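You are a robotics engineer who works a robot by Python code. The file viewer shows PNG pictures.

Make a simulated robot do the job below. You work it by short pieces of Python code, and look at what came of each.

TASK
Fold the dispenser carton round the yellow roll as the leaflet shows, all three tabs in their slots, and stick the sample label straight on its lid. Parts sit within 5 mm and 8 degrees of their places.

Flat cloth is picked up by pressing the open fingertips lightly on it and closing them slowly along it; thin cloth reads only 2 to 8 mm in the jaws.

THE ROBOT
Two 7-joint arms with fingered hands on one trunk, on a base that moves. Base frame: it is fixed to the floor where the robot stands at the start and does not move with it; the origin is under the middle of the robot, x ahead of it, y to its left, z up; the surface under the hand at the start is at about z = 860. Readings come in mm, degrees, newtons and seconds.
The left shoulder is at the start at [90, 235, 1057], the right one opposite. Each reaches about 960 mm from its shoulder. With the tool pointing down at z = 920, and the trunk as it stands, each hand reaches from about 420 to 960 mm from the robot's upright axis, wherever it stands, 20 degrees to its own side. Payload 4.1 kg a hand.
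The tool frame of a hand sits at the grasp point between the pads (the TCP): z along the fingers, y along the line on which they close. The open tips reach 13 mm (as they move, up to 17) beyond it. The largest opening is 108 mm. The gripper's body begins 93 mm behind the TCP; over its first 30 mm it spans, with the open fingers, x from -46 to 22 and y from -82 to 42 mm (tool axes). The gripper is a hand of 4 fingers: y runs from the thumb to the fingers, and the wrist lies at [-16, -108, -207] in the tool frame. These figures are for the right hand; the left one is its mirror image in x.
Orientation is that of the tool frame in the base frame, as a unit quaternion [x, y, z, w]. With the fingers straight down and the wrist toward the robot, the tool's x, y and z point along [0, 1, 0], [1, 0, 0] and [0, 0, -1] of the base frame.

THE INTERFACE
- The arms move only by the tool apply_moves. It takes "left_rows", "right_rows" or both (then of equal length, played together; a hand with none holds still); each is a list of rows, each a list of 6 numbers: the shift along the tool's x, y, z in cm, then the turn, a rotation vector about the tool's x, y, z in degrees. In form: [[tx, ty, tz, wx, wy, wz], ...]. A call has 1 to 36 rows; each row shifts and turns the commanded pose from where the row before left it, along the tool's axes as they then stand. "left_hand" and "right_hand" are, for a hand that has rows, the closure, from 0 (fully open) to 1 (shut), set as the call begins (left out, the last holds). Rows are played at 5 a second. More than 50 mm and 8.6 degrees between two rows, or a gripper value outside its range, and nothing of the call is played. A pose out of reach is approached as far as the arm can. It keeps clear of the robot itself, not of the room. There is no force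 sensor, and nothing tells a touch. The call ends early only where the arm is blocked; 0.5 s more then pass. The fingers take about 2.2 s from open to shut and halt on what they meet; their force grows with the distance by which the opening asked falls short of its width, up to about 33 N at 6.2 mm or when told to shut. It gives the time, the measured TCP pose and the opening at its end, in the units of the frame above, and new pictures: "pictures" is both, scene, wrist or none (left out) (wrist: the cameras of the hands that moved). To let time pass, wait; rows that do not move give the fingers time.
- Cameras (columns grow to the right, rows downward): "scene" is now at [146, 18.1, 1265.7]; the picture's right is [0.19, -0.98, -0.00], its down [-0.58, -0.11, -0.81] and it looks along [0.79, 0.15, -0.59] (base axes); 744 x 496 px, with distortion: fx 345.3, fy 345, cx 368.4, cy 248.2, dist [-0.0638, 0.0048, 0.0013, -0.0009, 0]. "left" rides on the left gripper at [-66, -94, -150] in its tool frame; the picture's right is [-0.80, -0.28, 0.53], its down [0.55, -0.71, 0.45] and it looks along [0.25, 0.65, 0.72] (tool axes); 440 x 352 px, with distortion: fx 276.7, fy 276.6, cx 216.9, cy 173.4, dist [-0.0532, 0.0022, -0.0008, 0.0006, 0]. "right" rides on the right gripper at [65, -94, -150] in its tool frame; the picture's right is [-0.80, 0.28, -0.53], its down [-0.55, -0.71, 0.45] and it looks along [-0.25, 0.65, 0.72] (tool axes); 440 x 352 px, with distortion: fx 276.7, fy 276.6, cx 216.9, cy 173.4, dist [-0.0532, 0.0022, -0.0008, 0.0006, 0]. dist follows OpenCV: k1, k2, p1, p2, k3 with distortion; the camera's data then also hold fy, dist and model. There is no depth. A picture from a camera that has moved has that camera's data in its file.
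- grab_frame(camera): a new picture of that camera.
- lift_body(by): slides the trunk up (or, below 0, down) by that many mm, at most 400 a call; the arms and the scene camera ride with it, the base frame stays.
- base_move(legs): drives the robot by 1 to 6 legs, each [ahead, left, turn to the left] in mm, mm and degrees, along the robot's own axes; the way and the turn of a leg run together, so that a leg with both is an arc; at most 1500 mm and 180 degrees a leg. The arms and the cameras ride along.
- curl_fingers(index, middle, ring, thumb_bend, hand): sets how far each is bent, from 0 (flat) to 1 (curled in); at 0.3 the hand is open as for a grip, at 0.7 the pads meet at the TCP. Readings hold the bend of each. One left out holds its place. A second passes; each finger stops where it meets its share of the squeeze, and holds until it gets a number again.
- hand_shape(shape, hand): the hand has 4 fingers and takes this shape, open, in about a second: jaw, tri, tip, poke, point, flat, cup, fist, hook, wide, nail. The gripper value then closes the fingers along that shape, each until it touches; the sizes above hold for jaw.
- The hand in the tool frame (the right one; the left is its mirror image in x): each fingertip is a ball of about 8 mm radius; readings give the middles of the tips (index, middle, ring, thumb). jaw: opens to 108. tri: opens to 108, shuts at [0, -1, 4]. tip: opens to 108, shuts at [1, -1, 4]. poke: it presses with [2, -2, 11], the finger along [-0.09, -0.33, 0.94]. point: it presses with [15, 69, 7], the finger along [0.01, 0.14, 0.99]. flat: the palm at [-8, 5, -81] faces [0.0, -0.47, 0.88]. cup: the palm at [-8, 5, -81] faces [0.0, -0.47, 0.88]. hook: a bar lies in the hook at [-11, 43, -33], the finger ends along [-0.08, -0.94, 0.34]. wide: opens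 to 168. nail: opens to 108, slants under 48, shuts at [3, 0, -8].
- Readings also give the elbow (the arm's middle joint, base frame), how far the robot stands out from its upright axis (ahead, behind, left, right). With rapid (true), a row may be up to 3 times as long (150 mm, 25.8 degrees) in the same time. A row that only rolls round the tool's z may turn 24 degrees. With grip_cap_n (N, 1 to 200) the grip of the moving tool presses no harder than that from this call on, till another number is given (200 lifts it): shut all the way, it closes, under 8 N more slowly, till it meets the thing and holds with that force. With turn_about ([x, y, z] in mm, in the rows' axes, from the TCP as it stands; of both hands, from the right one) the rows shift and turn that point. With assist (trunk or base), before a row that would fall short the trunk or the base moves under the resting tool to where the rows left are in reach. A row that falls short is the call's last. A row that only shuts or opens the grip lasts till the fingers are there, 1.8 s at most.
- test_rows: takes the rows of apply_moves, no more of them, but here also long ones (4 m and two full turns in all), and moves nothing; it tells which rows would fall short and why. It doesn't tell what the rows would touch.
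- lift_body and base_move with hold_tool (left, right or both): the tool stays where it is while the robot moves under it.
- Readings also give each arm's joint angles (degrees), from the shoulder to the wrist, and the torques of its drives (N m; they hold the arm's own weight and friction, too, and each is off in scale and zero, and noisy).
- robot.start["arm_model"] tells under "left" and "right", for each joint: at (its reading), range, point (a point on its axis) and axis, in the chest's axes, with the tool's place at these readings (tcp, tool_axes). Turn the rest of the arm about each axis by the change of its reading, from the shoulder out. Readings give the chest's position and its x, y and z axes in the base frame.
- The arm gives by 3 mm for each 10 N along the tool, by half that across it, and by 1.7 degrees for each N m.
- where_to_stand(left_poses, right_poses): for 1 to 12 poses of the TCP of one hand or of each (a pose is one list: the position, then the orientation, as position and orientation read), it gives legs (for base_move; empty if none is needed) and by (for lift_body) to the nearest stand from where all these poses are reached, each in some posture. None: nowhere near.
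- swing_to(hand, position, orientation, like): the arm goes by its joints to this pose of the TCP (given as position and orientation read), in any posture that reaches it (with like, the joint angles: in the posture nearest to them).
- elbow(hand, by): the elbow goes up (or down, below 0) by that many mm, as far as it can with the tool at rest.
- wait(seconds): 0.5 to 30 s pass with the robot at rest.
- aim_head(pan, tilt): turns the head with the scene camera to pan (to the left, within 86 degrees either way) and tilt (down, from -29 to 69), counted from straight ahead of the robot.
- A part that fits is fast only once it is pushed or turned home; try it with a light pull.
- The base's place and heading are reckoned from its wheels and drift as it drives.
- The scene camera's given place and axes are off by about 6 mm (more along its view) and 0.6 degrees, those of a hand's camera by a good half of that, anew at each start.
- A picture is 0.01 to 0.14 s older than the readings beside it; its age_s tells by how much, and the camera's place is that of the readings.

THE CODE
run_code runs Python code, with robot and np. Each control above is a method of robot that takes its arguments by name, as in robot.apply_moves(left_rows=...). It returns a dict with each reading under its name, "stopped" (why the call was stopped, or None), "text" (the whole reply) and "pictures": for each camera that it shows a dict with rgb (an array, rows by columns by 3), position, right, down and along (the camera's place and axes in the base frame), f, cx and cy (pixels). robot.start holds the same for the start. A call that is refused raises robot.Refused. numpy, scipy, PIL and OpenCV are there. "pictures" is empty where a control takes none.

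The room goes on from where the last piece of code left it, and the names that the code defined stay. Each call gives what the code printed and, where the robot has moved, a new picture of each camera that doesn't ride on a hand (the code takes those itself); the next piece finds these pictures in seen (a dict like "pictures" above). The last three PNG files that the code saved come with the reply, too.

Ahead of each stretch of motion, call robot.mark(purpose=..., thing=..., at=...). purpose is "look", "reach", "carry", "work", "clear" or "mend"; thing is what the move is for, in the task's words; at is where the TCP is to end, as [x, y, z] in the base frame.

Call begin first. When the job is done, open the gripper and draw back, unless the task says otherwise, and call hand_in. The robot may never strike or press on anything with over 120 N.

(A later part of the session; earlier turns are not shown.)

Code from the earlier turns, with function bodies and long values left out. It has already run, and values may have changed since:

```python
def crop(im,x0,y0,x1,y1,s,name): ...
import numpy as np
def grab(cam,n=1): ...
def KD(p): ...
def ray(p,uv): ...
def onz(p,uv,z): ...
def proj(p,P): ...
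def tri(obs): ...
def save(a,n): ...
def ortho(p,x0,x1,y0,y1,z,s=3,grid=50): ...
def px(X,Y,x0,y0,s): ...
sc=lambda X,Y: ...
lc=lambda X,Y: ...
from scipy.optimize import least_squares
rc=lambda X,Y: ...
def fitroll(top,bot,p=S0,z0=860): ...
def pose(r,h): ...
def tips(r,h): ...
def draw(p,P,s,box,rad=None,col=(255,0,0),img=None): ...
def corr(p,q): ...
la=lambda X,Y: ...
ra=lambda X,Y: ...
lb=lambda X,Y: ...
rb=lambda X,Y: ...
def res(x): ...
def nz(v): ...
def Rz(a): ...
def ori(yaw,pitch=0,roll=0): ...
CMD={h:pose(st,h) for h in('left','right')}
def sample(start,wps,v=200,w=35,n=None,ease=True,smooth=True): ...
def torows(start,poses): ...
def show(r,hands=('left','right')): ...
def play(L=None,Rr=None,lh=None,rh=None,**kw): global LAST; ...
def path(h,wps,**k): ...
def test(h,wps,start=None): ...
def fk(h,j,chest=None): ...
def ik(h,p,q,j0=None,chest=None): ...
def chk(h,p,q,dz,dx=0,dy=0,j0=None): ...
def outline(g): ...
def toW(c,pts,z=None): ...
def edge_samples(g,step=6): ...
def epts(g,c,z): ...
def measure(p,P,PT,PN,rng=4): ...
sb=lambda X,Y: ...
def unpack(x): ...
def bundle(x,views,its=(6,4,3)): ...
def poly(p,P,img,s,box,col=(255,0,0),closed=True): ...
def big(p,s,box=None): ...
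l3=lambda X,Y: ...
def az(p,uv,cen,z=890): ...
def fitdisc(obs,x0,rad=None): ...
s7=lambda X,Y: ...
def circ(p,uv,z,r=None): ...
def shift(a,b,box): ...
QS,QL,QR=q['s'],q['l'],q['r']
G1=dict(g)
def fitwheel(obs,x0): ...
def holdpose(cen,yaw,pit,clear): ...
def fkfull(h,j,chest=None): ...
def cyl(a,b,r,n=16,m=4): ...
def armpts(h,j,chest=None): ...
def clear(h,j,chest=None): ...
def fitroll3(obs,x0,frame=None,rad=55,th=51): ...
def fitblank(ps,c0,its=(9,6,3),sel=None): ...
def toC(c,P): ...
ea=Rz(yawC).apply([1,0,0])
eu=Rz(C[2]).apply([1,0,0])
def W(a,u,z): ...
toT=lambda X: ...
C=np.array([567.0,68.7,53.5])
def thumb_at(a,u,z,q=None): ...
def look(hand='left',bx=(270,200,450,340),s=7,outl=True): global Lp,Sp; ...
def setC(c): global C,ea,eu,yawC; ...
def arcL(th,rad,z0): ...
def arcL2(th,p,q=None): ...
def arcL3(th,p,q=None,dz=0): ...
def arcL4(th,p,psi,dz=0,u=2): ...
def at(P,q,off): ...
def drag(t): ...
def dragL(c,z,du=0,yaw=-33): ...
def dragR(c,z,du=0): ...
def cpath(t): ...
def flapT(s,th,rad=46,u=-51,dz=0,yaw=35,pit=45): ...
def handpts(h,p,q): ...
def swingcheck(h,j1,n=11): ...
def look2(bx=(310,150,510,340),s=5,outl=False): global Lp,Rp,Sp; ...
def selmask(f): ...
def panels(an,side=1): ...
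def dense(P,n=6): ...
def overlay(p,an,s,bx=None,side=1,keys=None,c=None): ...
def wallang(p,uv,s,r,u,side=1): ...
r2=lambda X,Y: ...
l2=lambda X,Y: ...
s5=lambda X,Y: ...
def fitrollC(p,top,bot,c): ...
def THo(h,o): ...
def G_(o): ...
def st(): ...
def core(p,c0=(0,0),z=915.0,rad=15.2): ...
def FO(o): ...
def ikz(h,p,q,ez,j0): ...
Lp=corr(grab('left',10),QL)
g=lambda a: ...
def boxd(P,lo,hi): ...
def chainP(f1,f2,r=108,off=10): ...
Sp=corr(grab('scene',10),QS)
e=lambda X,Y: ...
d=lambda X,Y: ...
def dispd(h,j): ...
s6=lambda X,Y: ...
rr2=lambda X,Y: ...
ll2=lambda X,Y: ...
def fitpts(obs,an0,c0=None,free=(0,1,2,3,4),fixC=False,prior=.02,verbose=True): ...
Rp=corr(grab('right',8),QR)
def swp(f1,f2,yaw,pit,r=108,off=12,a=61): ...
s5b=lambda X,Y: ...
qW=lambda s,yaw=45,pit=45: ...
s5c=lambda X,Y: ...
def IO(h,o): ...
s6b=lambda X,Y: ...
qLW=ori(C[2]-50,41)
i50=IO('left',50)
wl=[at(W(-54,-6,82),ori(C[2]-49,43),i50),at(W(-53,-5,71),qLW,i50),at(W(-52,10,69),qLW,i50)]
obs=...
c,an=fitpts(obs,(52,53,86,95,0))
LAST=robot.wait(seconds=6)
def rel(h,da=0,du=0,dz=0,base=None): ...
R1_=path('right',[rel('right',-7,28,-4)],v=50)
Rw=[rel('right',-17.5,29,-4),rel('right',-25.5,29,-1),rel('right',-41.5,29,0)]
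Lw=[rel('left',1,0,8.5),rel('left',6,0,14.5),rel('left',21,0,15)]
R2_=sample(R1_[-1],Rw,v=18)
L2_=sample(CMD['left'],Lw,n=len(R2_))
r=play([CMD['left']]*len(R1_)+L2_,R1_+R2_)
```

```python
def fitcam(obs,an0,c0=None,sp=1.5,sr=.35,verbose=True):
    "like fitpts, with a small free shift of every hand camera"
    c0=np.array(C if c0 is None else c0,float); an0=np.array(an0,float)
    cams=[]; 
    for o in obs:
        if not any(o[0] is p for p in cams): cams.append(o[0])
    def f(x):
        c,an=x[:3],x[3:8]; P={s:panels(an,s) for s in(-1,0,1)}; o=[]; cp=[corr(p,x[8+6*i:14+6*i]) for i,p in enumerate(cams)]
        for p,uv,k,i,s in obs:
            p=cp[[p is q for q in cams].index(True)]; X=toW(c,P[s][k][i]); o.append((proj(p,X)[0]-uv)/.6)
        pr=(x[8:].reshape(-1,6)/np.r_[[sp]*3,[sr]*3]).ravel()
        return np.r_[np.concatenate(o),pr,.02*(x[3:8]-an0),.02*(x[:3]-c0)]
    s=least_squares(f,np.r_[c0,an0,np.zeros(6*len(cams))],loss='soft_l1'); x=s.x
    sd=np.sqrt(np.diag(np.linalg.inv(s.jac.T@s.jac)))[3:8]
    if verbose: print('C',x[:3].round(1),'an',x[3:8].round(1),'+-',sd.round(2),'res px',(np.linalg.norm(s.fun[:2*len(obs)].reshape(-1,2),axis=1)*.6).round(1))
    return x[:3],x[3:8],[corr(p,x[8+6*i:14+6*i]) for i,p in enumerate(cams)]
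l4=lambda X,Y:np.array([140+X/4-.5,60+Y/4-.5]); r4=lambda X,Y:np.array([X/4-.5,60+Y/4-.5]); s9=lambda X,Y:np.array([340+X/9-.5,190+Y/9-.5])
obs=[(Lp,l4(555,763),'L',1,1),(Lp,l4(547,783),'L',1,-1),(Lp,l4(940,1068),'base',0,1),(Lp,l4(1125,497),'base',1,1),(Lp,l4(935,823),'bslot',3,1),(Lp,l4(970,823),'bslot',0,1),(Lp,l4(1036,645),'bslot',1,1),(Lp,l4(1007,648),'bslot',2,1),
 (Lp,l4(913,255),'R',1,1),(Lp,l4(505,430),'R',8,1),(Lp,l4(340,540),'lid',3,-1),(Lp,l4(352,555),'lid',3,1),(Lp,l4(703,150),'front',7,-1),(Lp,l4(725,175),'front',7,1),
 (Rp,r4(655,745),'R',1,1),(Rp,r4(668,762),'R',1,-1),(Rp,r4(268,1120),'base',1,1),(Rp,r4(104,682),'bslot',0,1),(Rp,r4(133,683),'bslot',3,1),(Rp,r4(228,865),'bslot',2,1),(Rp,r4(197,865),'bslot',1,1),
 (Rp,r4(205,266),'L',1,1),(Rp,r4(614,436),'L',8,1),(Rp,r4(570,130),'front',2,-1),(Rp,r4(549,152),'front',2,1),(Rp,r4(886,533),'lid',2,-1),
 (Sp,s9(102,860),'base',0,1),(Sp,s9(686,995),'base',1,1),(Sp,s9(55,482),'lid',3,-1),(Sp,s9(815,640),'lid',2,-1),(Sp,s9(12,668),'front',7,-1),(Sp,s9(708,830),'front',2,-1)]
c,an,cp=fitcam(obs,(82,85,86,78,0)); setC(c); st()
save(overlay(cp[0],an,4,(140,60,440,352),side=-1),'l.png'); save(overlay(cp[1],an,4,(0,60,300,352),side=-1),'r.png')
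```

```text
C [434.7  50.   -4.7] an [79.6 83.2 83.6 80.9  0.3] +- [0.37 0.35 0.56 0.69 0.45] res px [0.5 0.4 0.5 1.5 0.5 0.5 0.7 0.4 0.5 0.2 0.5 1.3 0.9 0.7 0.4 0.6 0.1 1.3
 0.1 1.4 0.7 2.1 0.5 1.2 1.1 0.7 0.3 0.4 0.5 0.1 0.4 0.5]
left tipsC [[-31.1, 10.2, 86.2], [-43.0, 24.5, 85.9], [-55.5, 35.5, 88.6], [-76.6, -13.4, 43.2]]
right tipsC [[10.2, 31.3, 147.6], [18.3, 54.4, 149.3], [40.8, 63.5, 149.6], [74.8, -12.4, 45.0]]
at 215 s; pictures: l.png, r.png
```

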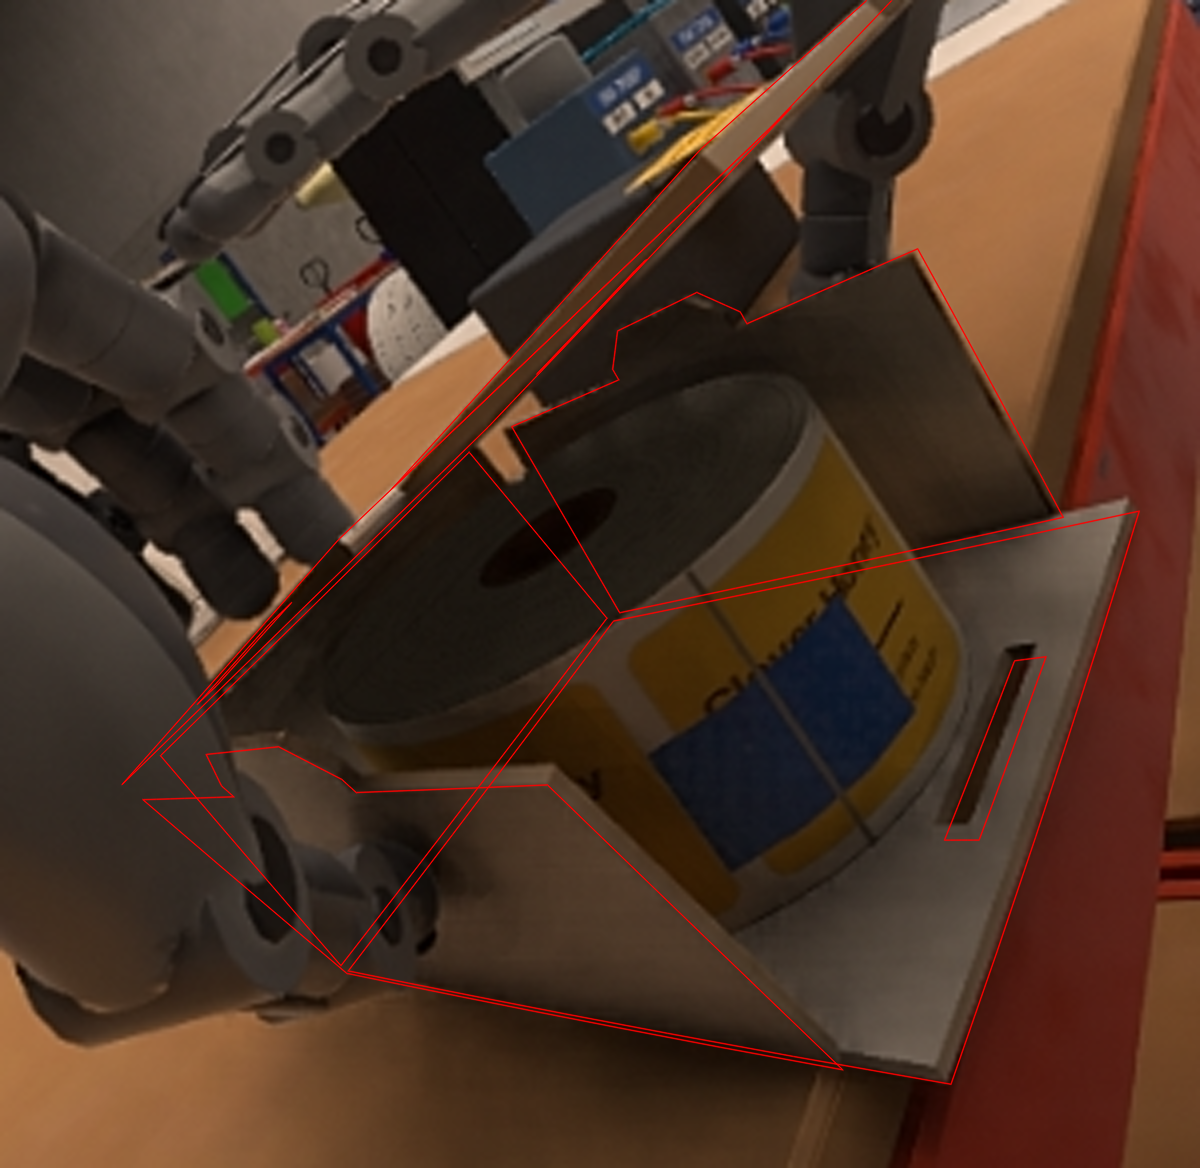

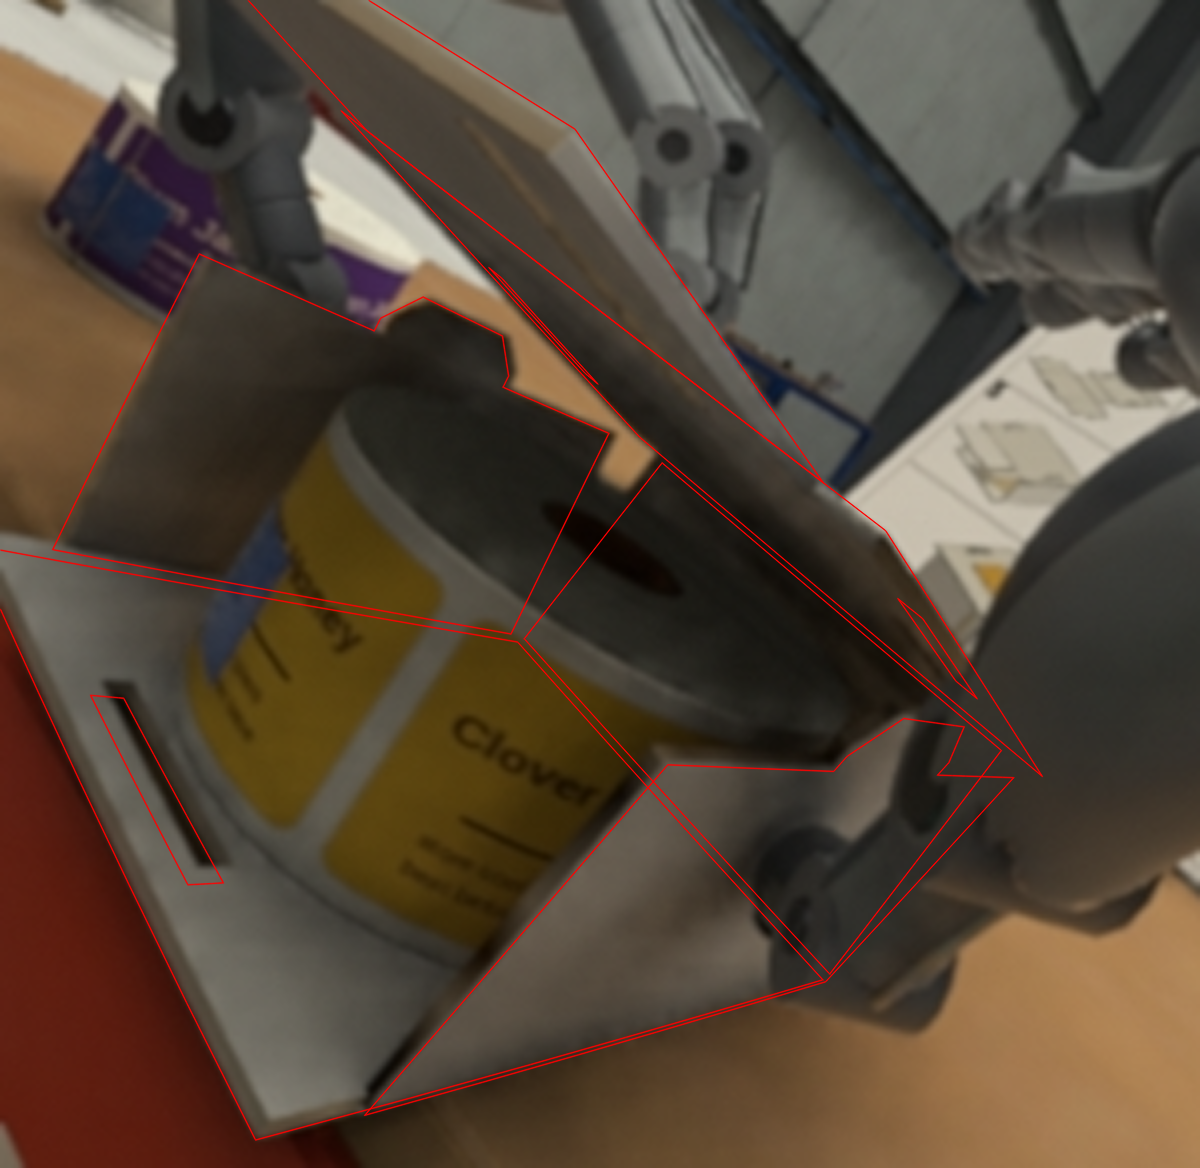

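```python
r=play(path('left',[rel('left',8.0,-1,0)],v=12),path('right',[rel('right',-5.4,0,0)],v=8)); st()
def shots():
    global Lp,Rp,Sp
    Lp=corr(grab('left',8),QL);Rp=corr(grab('right',8),QR);Sp=corr(grab('scene',6),QS)
    save(g(big(Lp,5,(170,60,440,352))),'l.png'); save(g(big(Rp,5,(0,60,270,352))),'r.png'); save(big(Sp,10,(335,200,455,310)),'a.png')
shots()
```

```text
left [437.   98.4 926.9] err [-0.7 -0.9  1.7] [-0.2 -0.2  0.3] open 51.1 jaw j [23.9, 54.9, -41.1, 107.7, -75.7, 13.3, 130.6] elb [97.9, 531.2, 1000.7]
right [430.2  -3.6 928.3] err [-0.1 -0.7 -1. ] [-0.2  0.   0.2] open 115.3 fingers j [92.6, 43.6, -118.5, 132.0, 150.6, 70.2, -52.8] elb [314.0, -373.7, 1264.1]
left tipsC [[-22.4, 9.1, 85.4], [-34.0, 23.6, 86.2], [-46.5, 34.7, 88.9], [-67.5, -14.2, 43.5]]
right tipsC [[6.3, 31.1, 146.0], [14.4, 54.2, 147.7], [36.8, 63.4, 148.0], [71.1, -12.4, 43.5]]
at 216 s; pictures: scene, l.png, r.png, a.png
```

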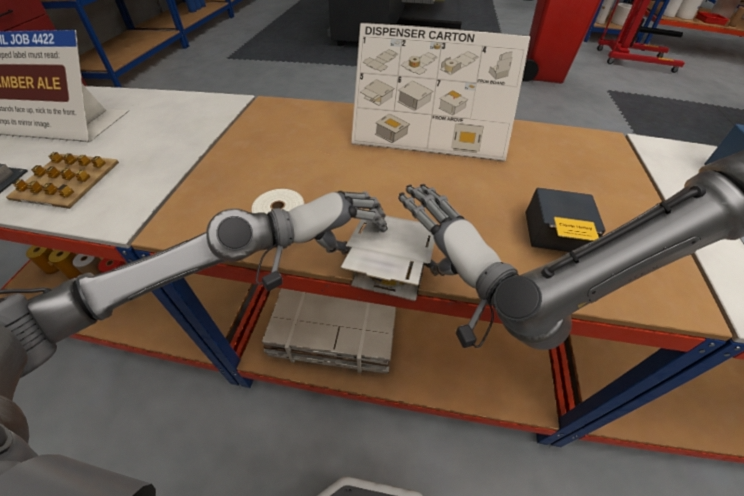

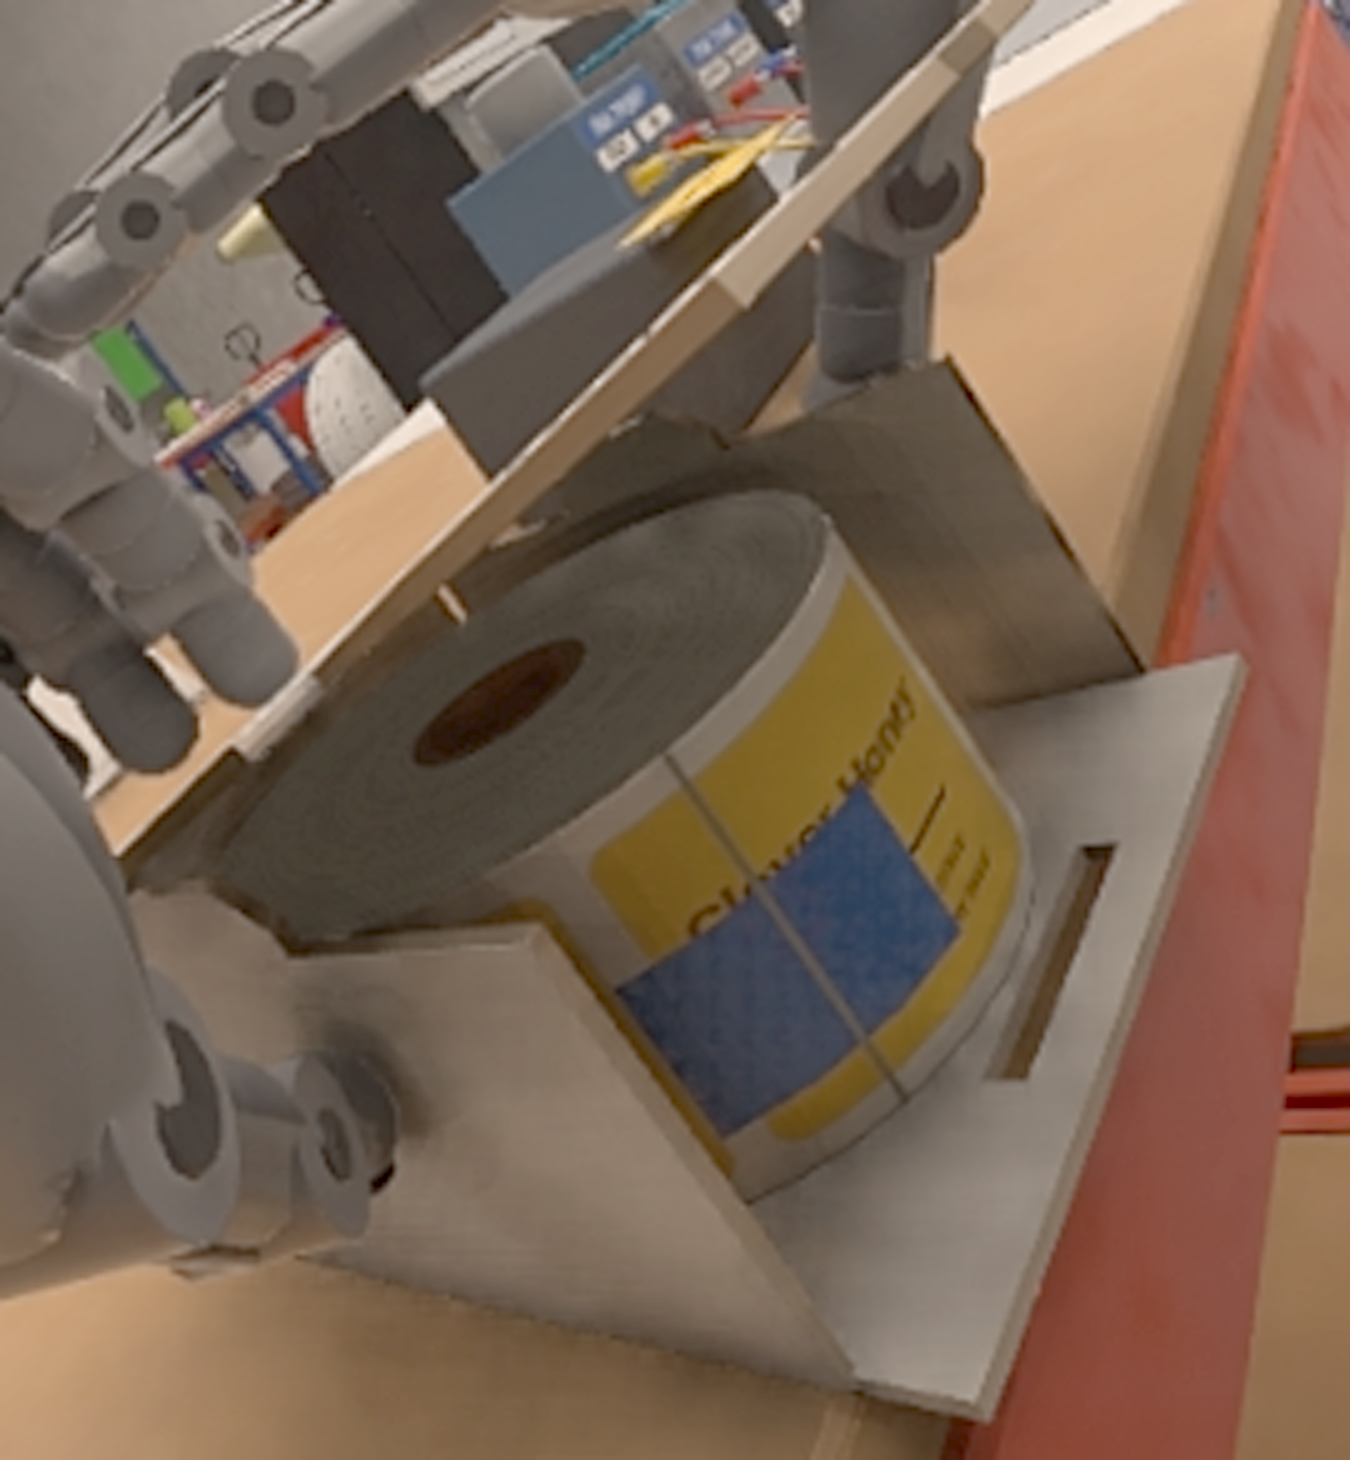

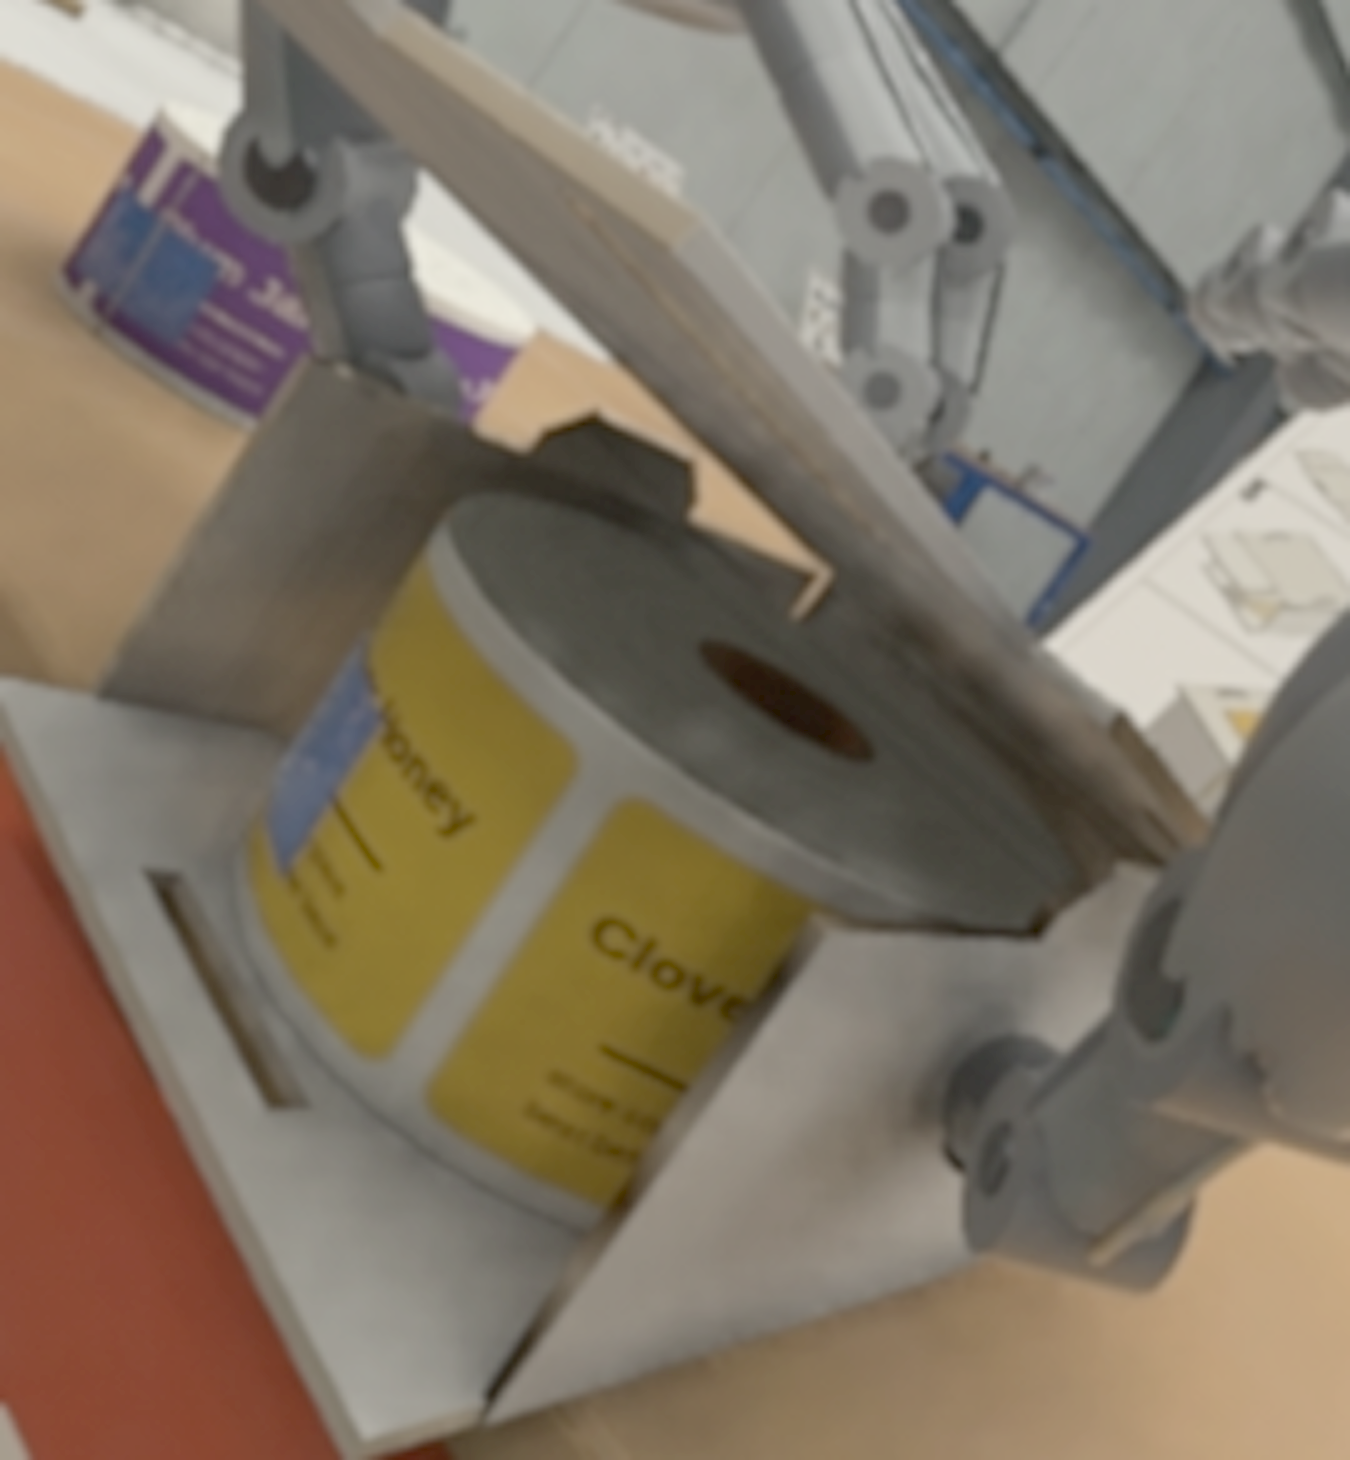

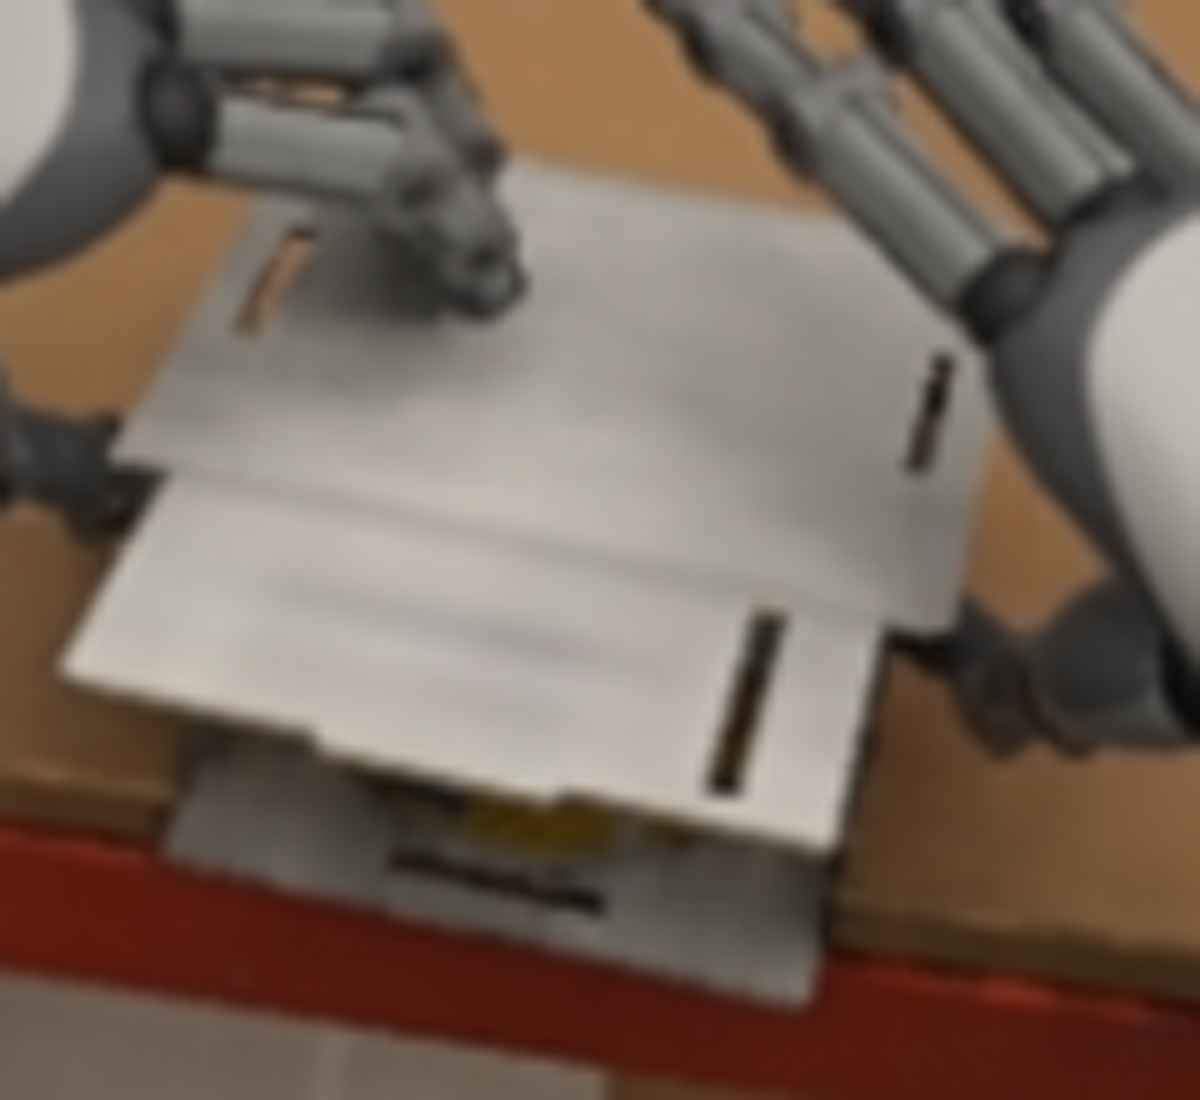

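```python
l5=lambda X,Y:np.array([170+X/5-.5,60+Y/5-.5]); r5=lambda X,Y:np.array([X/5-.5,60+Y/5-.5]); s10=lambda X,Y:np.array([335+X/10-.5,200+Y/10-.5])
obs=[(Lp,l5(543,922),'L',1,1),(Lp,l5(529,946),'L',1,-1),(Lp,l5(289,955),'L',2,-1),(Lp,l5(979,1404),'base',0,1),(Lp,l5(990,1423),'base',0,-1),(Lp,l5(1237,653),'base',1,1),(Lp,l5(983,1080),'bslot',3,1),(Lp,l5(1026,1079),'bslot',0,1),(Lp,l5(1118,845),'bslot',1,1),(Lp,l5(1082,848),'bslot',2,1),
 (Lp,l5(946,361),'R',1,1),(Lp,l5(731,447),'R',2,1),(Lp,l5(230,745),'lid',3,-1),(Lp,l5(247,766),'lid',3,1),(Lp,l5(713,272),'front',7,-1),(Lp,l5(745,305),'front',7,1),
 (Rp,r5(808,910),'R',1,1),(Rp,r5(830,928),'R',1,-1),(Rp,r5(1042,940),'R',2,-1),(Rp,r5(365,1441),'base',1,1),(Rp,r5(146,871),'bslot',0,1),(Rp,r5(182,873),'bslot',3,1),(Rp,r5(308,1107),'bslot',2,1),(Rp,r5(268,1108),'bslot',1,1),(Rp,r5(3,678),'base',0,1),
 (Rp,r5(318,364),'L',1,1),(Rp,r5(817,573),'L',8,1),(Rp,r5(596,416),'L',4,0),(Rp,r5(693,464),'L',5,0),(Rp,r5(698,212),'front',2,-1),(Rp,r5(675,246),'front',2,1),(Rp,r5(1125,712),'lid',2,-1),
 (Sp,s10(161,858),'base',0,1),(Sp,s10(812,1005),'base',1,1),(Sp,s10(106,460),'lid',3,-1),(Sp,s10(950,630),'lid',2,-1),(Sp,s10(60,670),'front',7,-1),(Sp,s10(835,850),'front',2,-1)]
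c,an,cp=fitcam(obs,(90,90,86,78,0)); setC(c); st()
print(G1)
```

```text
C [433.6  50.3  -4.7] an [90.6 90.1 85.2 80.6  0.1] +- [0.32 0.32 0.49 0.6  0.42] res px [0.  0.7 1.1 0.5 0.7 1.  0.3 0.4 0.8 0.8 0.4 0.8 0.4 1.4 0.7 0.5 0.3 0.5
 1.4 0.5 0.6 0.7 1.4 0.8 2.3 1.4 1.9 0.6 0.8 2.2 0.8 1.1 0.1 0.3 0.7 0.2
 0.6 0.3]
left tipsC [[-22.2, 10.2, 85.4], [-33.8, 24.8, 86.2], [-46.3, 35.8, 88.9], [-67.4, -13.1, 43.5]]
right tipsC [[6.5, 32.3, 146.0], [14.5, 55.4, 147.7], [37.0, 64.6, 148.0], [71.3, -11.3, 43.5]]
{'w': np.float64(61.15154608581693), 'd': np.float64(60.30194517403616), 'sd': np.float64(58.627432434687705), 'h': np.float64(60.230560735652936), 'tab': np.float64(10.89560825763394), 'tb': np.float64(19.17964848550122), 'tt': np.float64(13.678866712624211), 'lip': np.float64(11.73169031685264), 'hb': np.float64(61.0700318331837), 'ld': np.float64(124.4608355669361), 'lw': np.float64(72.07312991096383), 'hf': np.float64(59.45172765813725), 'ft': np.float64(3.1335527766867632)}
at 216 s; pictures: none, as the robot has not moved
```

```python
print(LAST['left_bend'],LAST['left_fingertips'])
robot.mark(purpose='work',thing='lid of the carton, onto the side tabs',at=list(CMD['left'][0]))
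LAST=robot.curl_fingers(index=.61,middle=.61,hand='left'); print(LAST['left_bend'],LAST['left_fingertips']); st()
shots()
```

```text
[0.52, 0.51, 0.51, 0.5] [[-8.6, 32.2, 3.9], [10.0, 33.2, 3.7], [26.5, 33.2, 0.1], [2.8, -32.6, 2.8]]
[0.55, 0.57, 0.51, 0.53] [[-10.7, 26.2, 5.0], [8.9, 22.9, 6.4], [26.5, 33.2, 0.1], [3.0, -34.5, 2.7]]
left tipsC [[-24.3, 7.4, 84.7], [-38.1, 21.3, 81.6], [-46.8, 37.0, 93.1], [-68.9, -12.5, 46.2]]
right tipsC [[6.9, 32.2, 145.9], [15.0, 55.2, 147.6], [37.4, 64.4, 147.9], [71.3, -11.4, 43.2]]
at 217 s; pictures: scene, l.png, r.png, a.png
```

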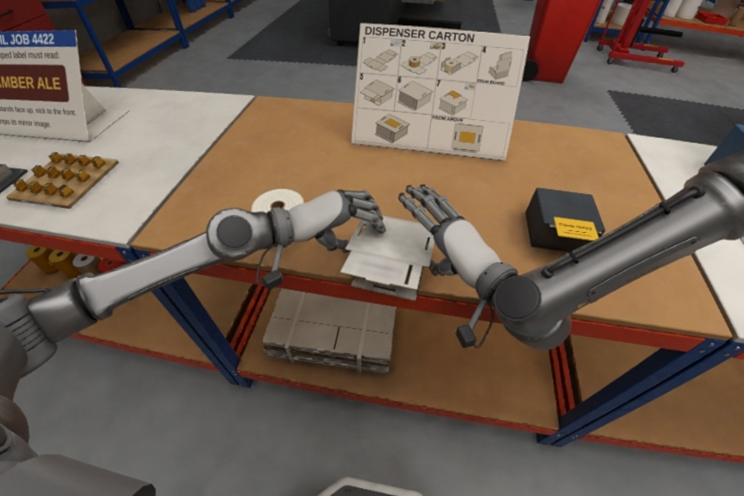

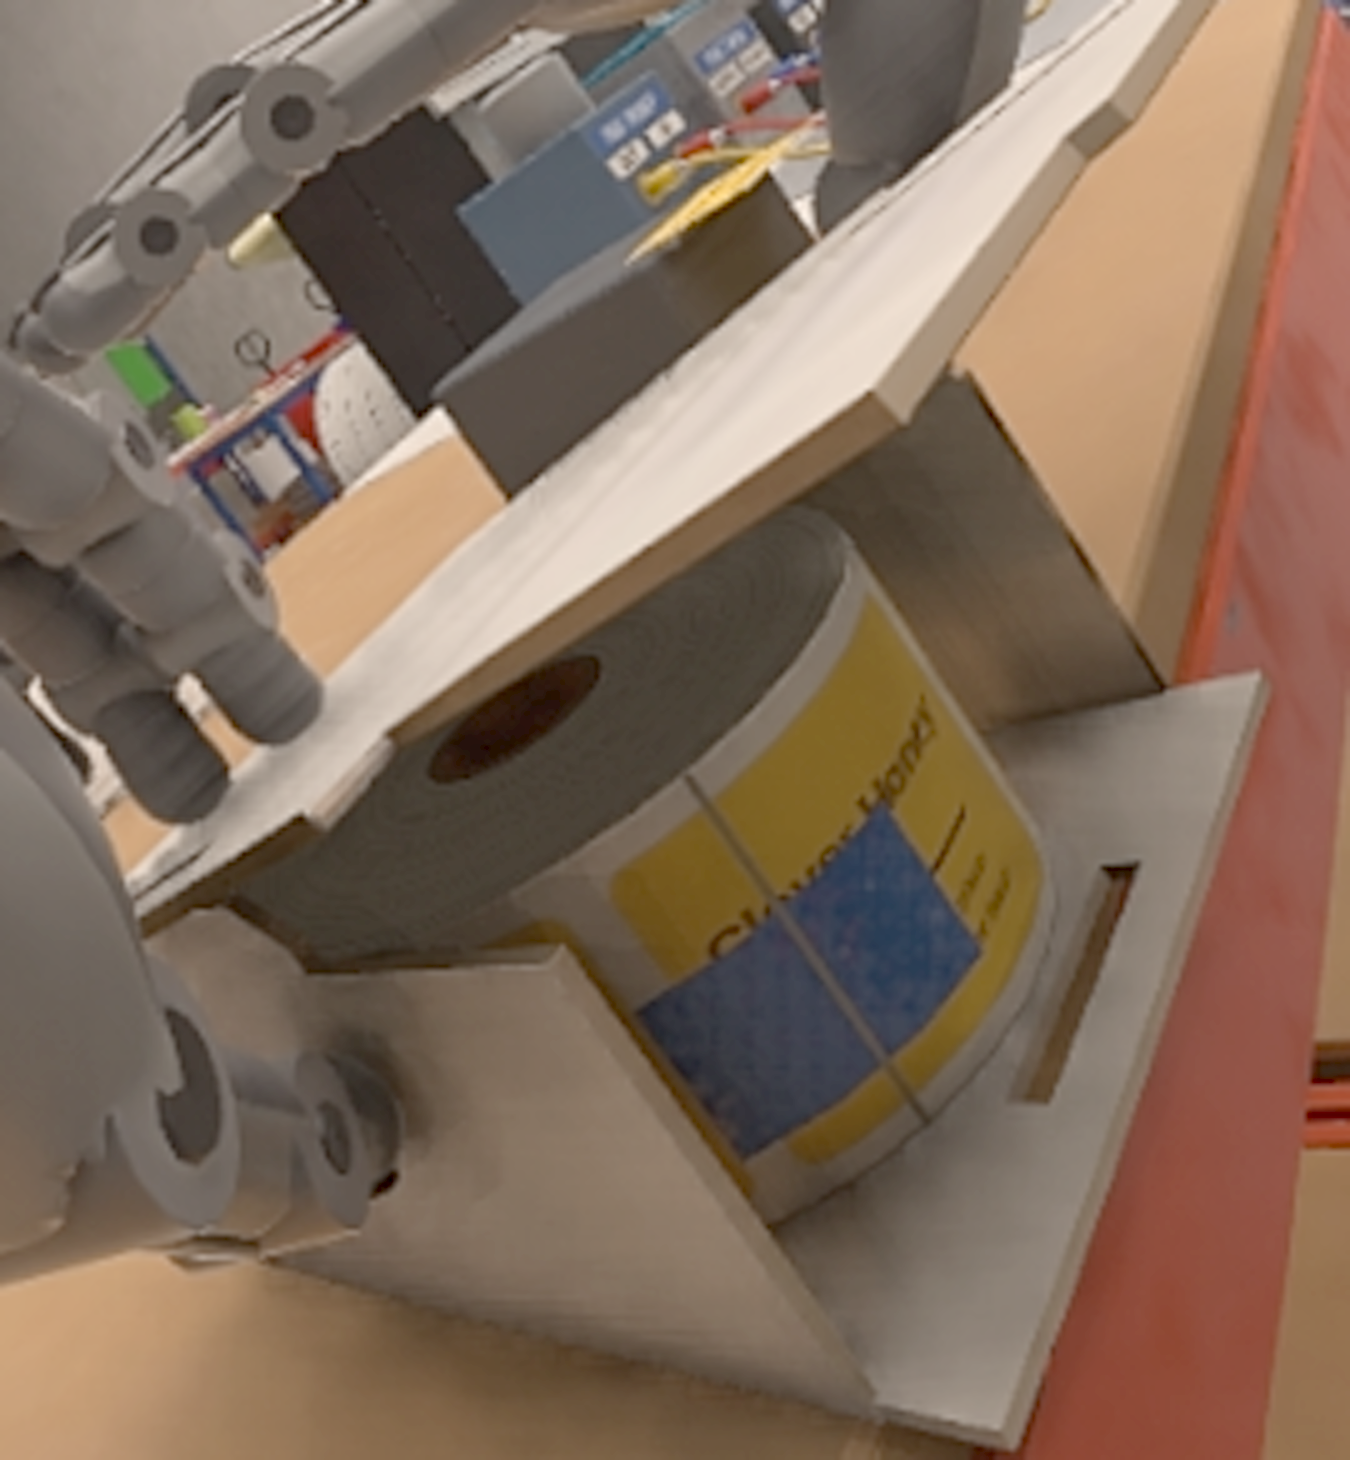

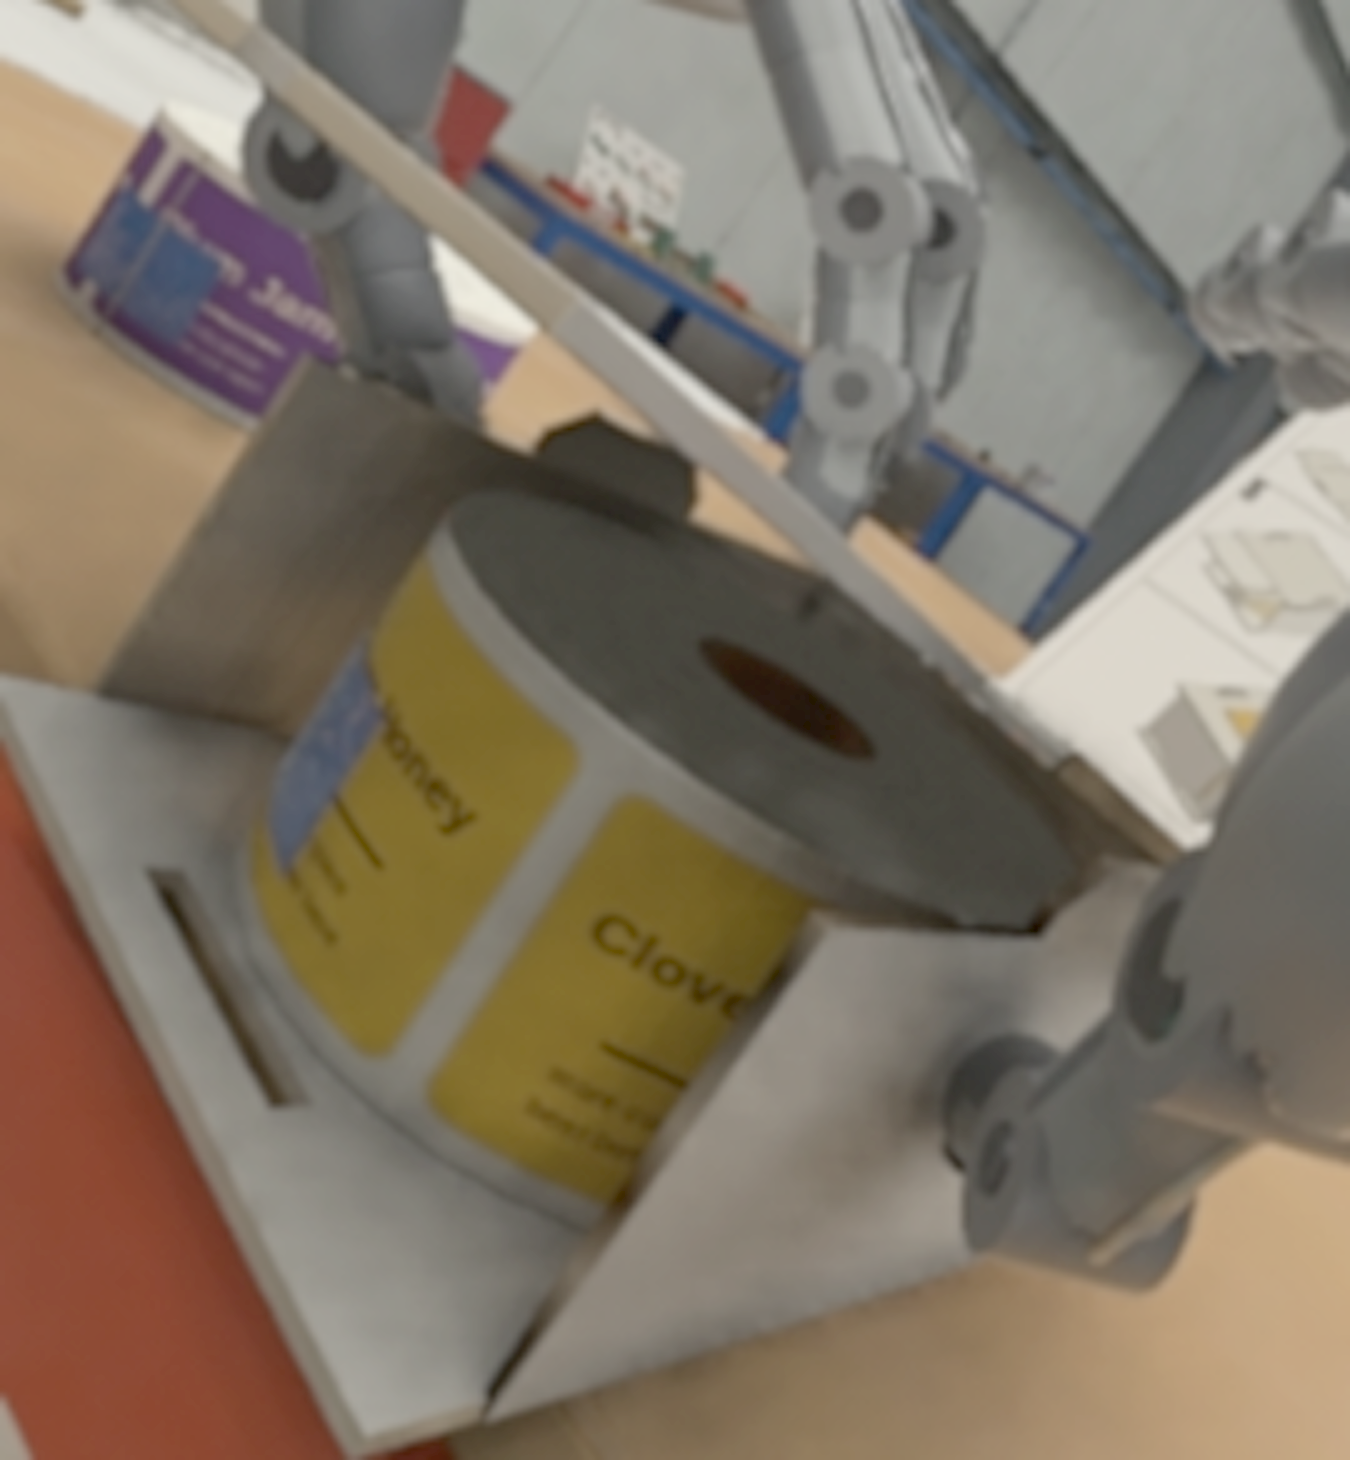

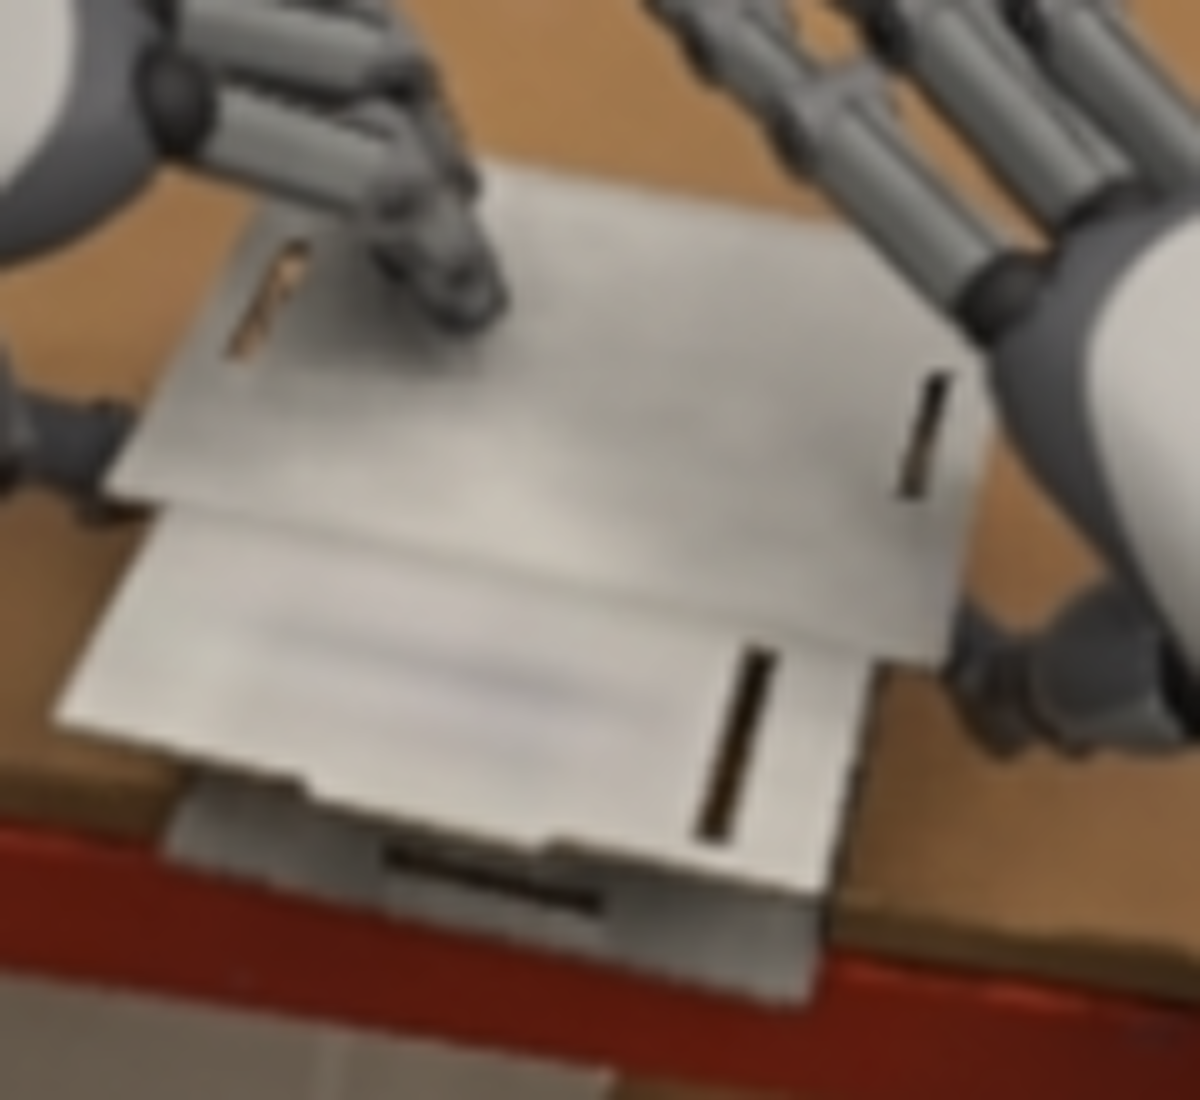

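```python
Lp=corr(grab('left',16),QL);Rp=corr(grab('right',16),QR);Sp=corr(grab('scene',16),QS)
def enh(a,lo=1,hi=99.5,gm=.7):
    a=a.astype(float); l,h=np.percentile(a,[lo,hi]); return (255*np.clip((a-l)/(h-l),0,1)**gm).astype(np.uint8)
save(np.hstack([enh(big(Lp,14,(185,205,245,265))),enh(big(Lp,14,(270,100,330,160)))]),'l.png')
save(np.hstack([enh(big(Rp,14,(100,125,170,195))),enh(big(Rp,14,(195,195,250,265)))]),'r.png')
save(np.hstack([enh(big(Sp,28,(350,217,376,243))),enh(big(Sp,28,(415,230,441,256)))]),'a.png')
obs=[(Lp,l5(565,944),'L',1,1),(Lp,l5(549,968),'L',1,-1),(Lp,l5(309,977),'L',2,-1),(Lp,l5(1003,1433),'base',0,1),(Lp,l5(1014,1452),'base',0,-1),(Lp,l5(1261,670),'base',1,1),(Lp,l5(1007,1103),'bslot',3,1),(Lp,l5(1050,1103),'bslot',0,1),(Lp,l5(1141,862),'bslot',1,1),(Lp,l5(1104,866),'bslot',2,1),
 (Lp,l5(965,374),'R',1,1),(Lp,l5(303,812),'lid',3,-1),(Lp,l5(322,832),'lid',3,1),(Lp,l5(874,389),'front',7,-1),(Lp,l5(906,426),'front',7,1),
 (Rp,r5(808,909),'R',1,1),(Rp,r5(830,927),'R',1,-1),(Rp,r5(1042,937),'R',2,-1),(Rp,r5(366,1440),'base',1,1),(Rp,r5(147,869),'bslot',0,1),(Rp,r5(183,871),'bslot',3,1),(Rp,r5(309,1105),'bslot',2,1),(Rp,r5(269,1107),'bslot',1,1),(Rp,r5(3,676),'base',0,1),
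 (Rp,r5(318,364),'L',1,1),(Rp,r5(596,416),'L',4,0),(Rp,r5(578,293),'front',2,-1),(Rp,r5(553,332),'front',2,1),(Rp,r5(1072,756),'lid',2,-1),
 (Sp,s10(160,858),'base',0,1),(Sp,s10(812,1005),'base',1,1),(Sp,s10(100,493),'lid',3,-1),(Sp,s10(943,667),'lid',2,-1),(Sp,s10(50,718),'front',7,-1),(Sp,s10(824,892),'front',2,-1)]
c,an,cp=fitcam(obs,(90,90,86,82,0))
```

```text
C [434.5  50.2  -4.9] an [90.9 90.2 87.1 81.3  0. ] +- [0.31 0.34 0.47 0.58 0.45] res px [0.1 0.3 0.3 0.5 0.9 0.8 0.7 0.5 0.4 0.8 0.2 0.5 1.5 0.9 0.3 0.3 0.5 1.8
 0.9 0.4 0.9 1.4 0.7 1.6 0.5 1.1 1.1 1.5 1.4 0.1 0.4 0.8 0.2 0.5 0.3]
at 217 s; pictures: l.png, r.png, a.png
```

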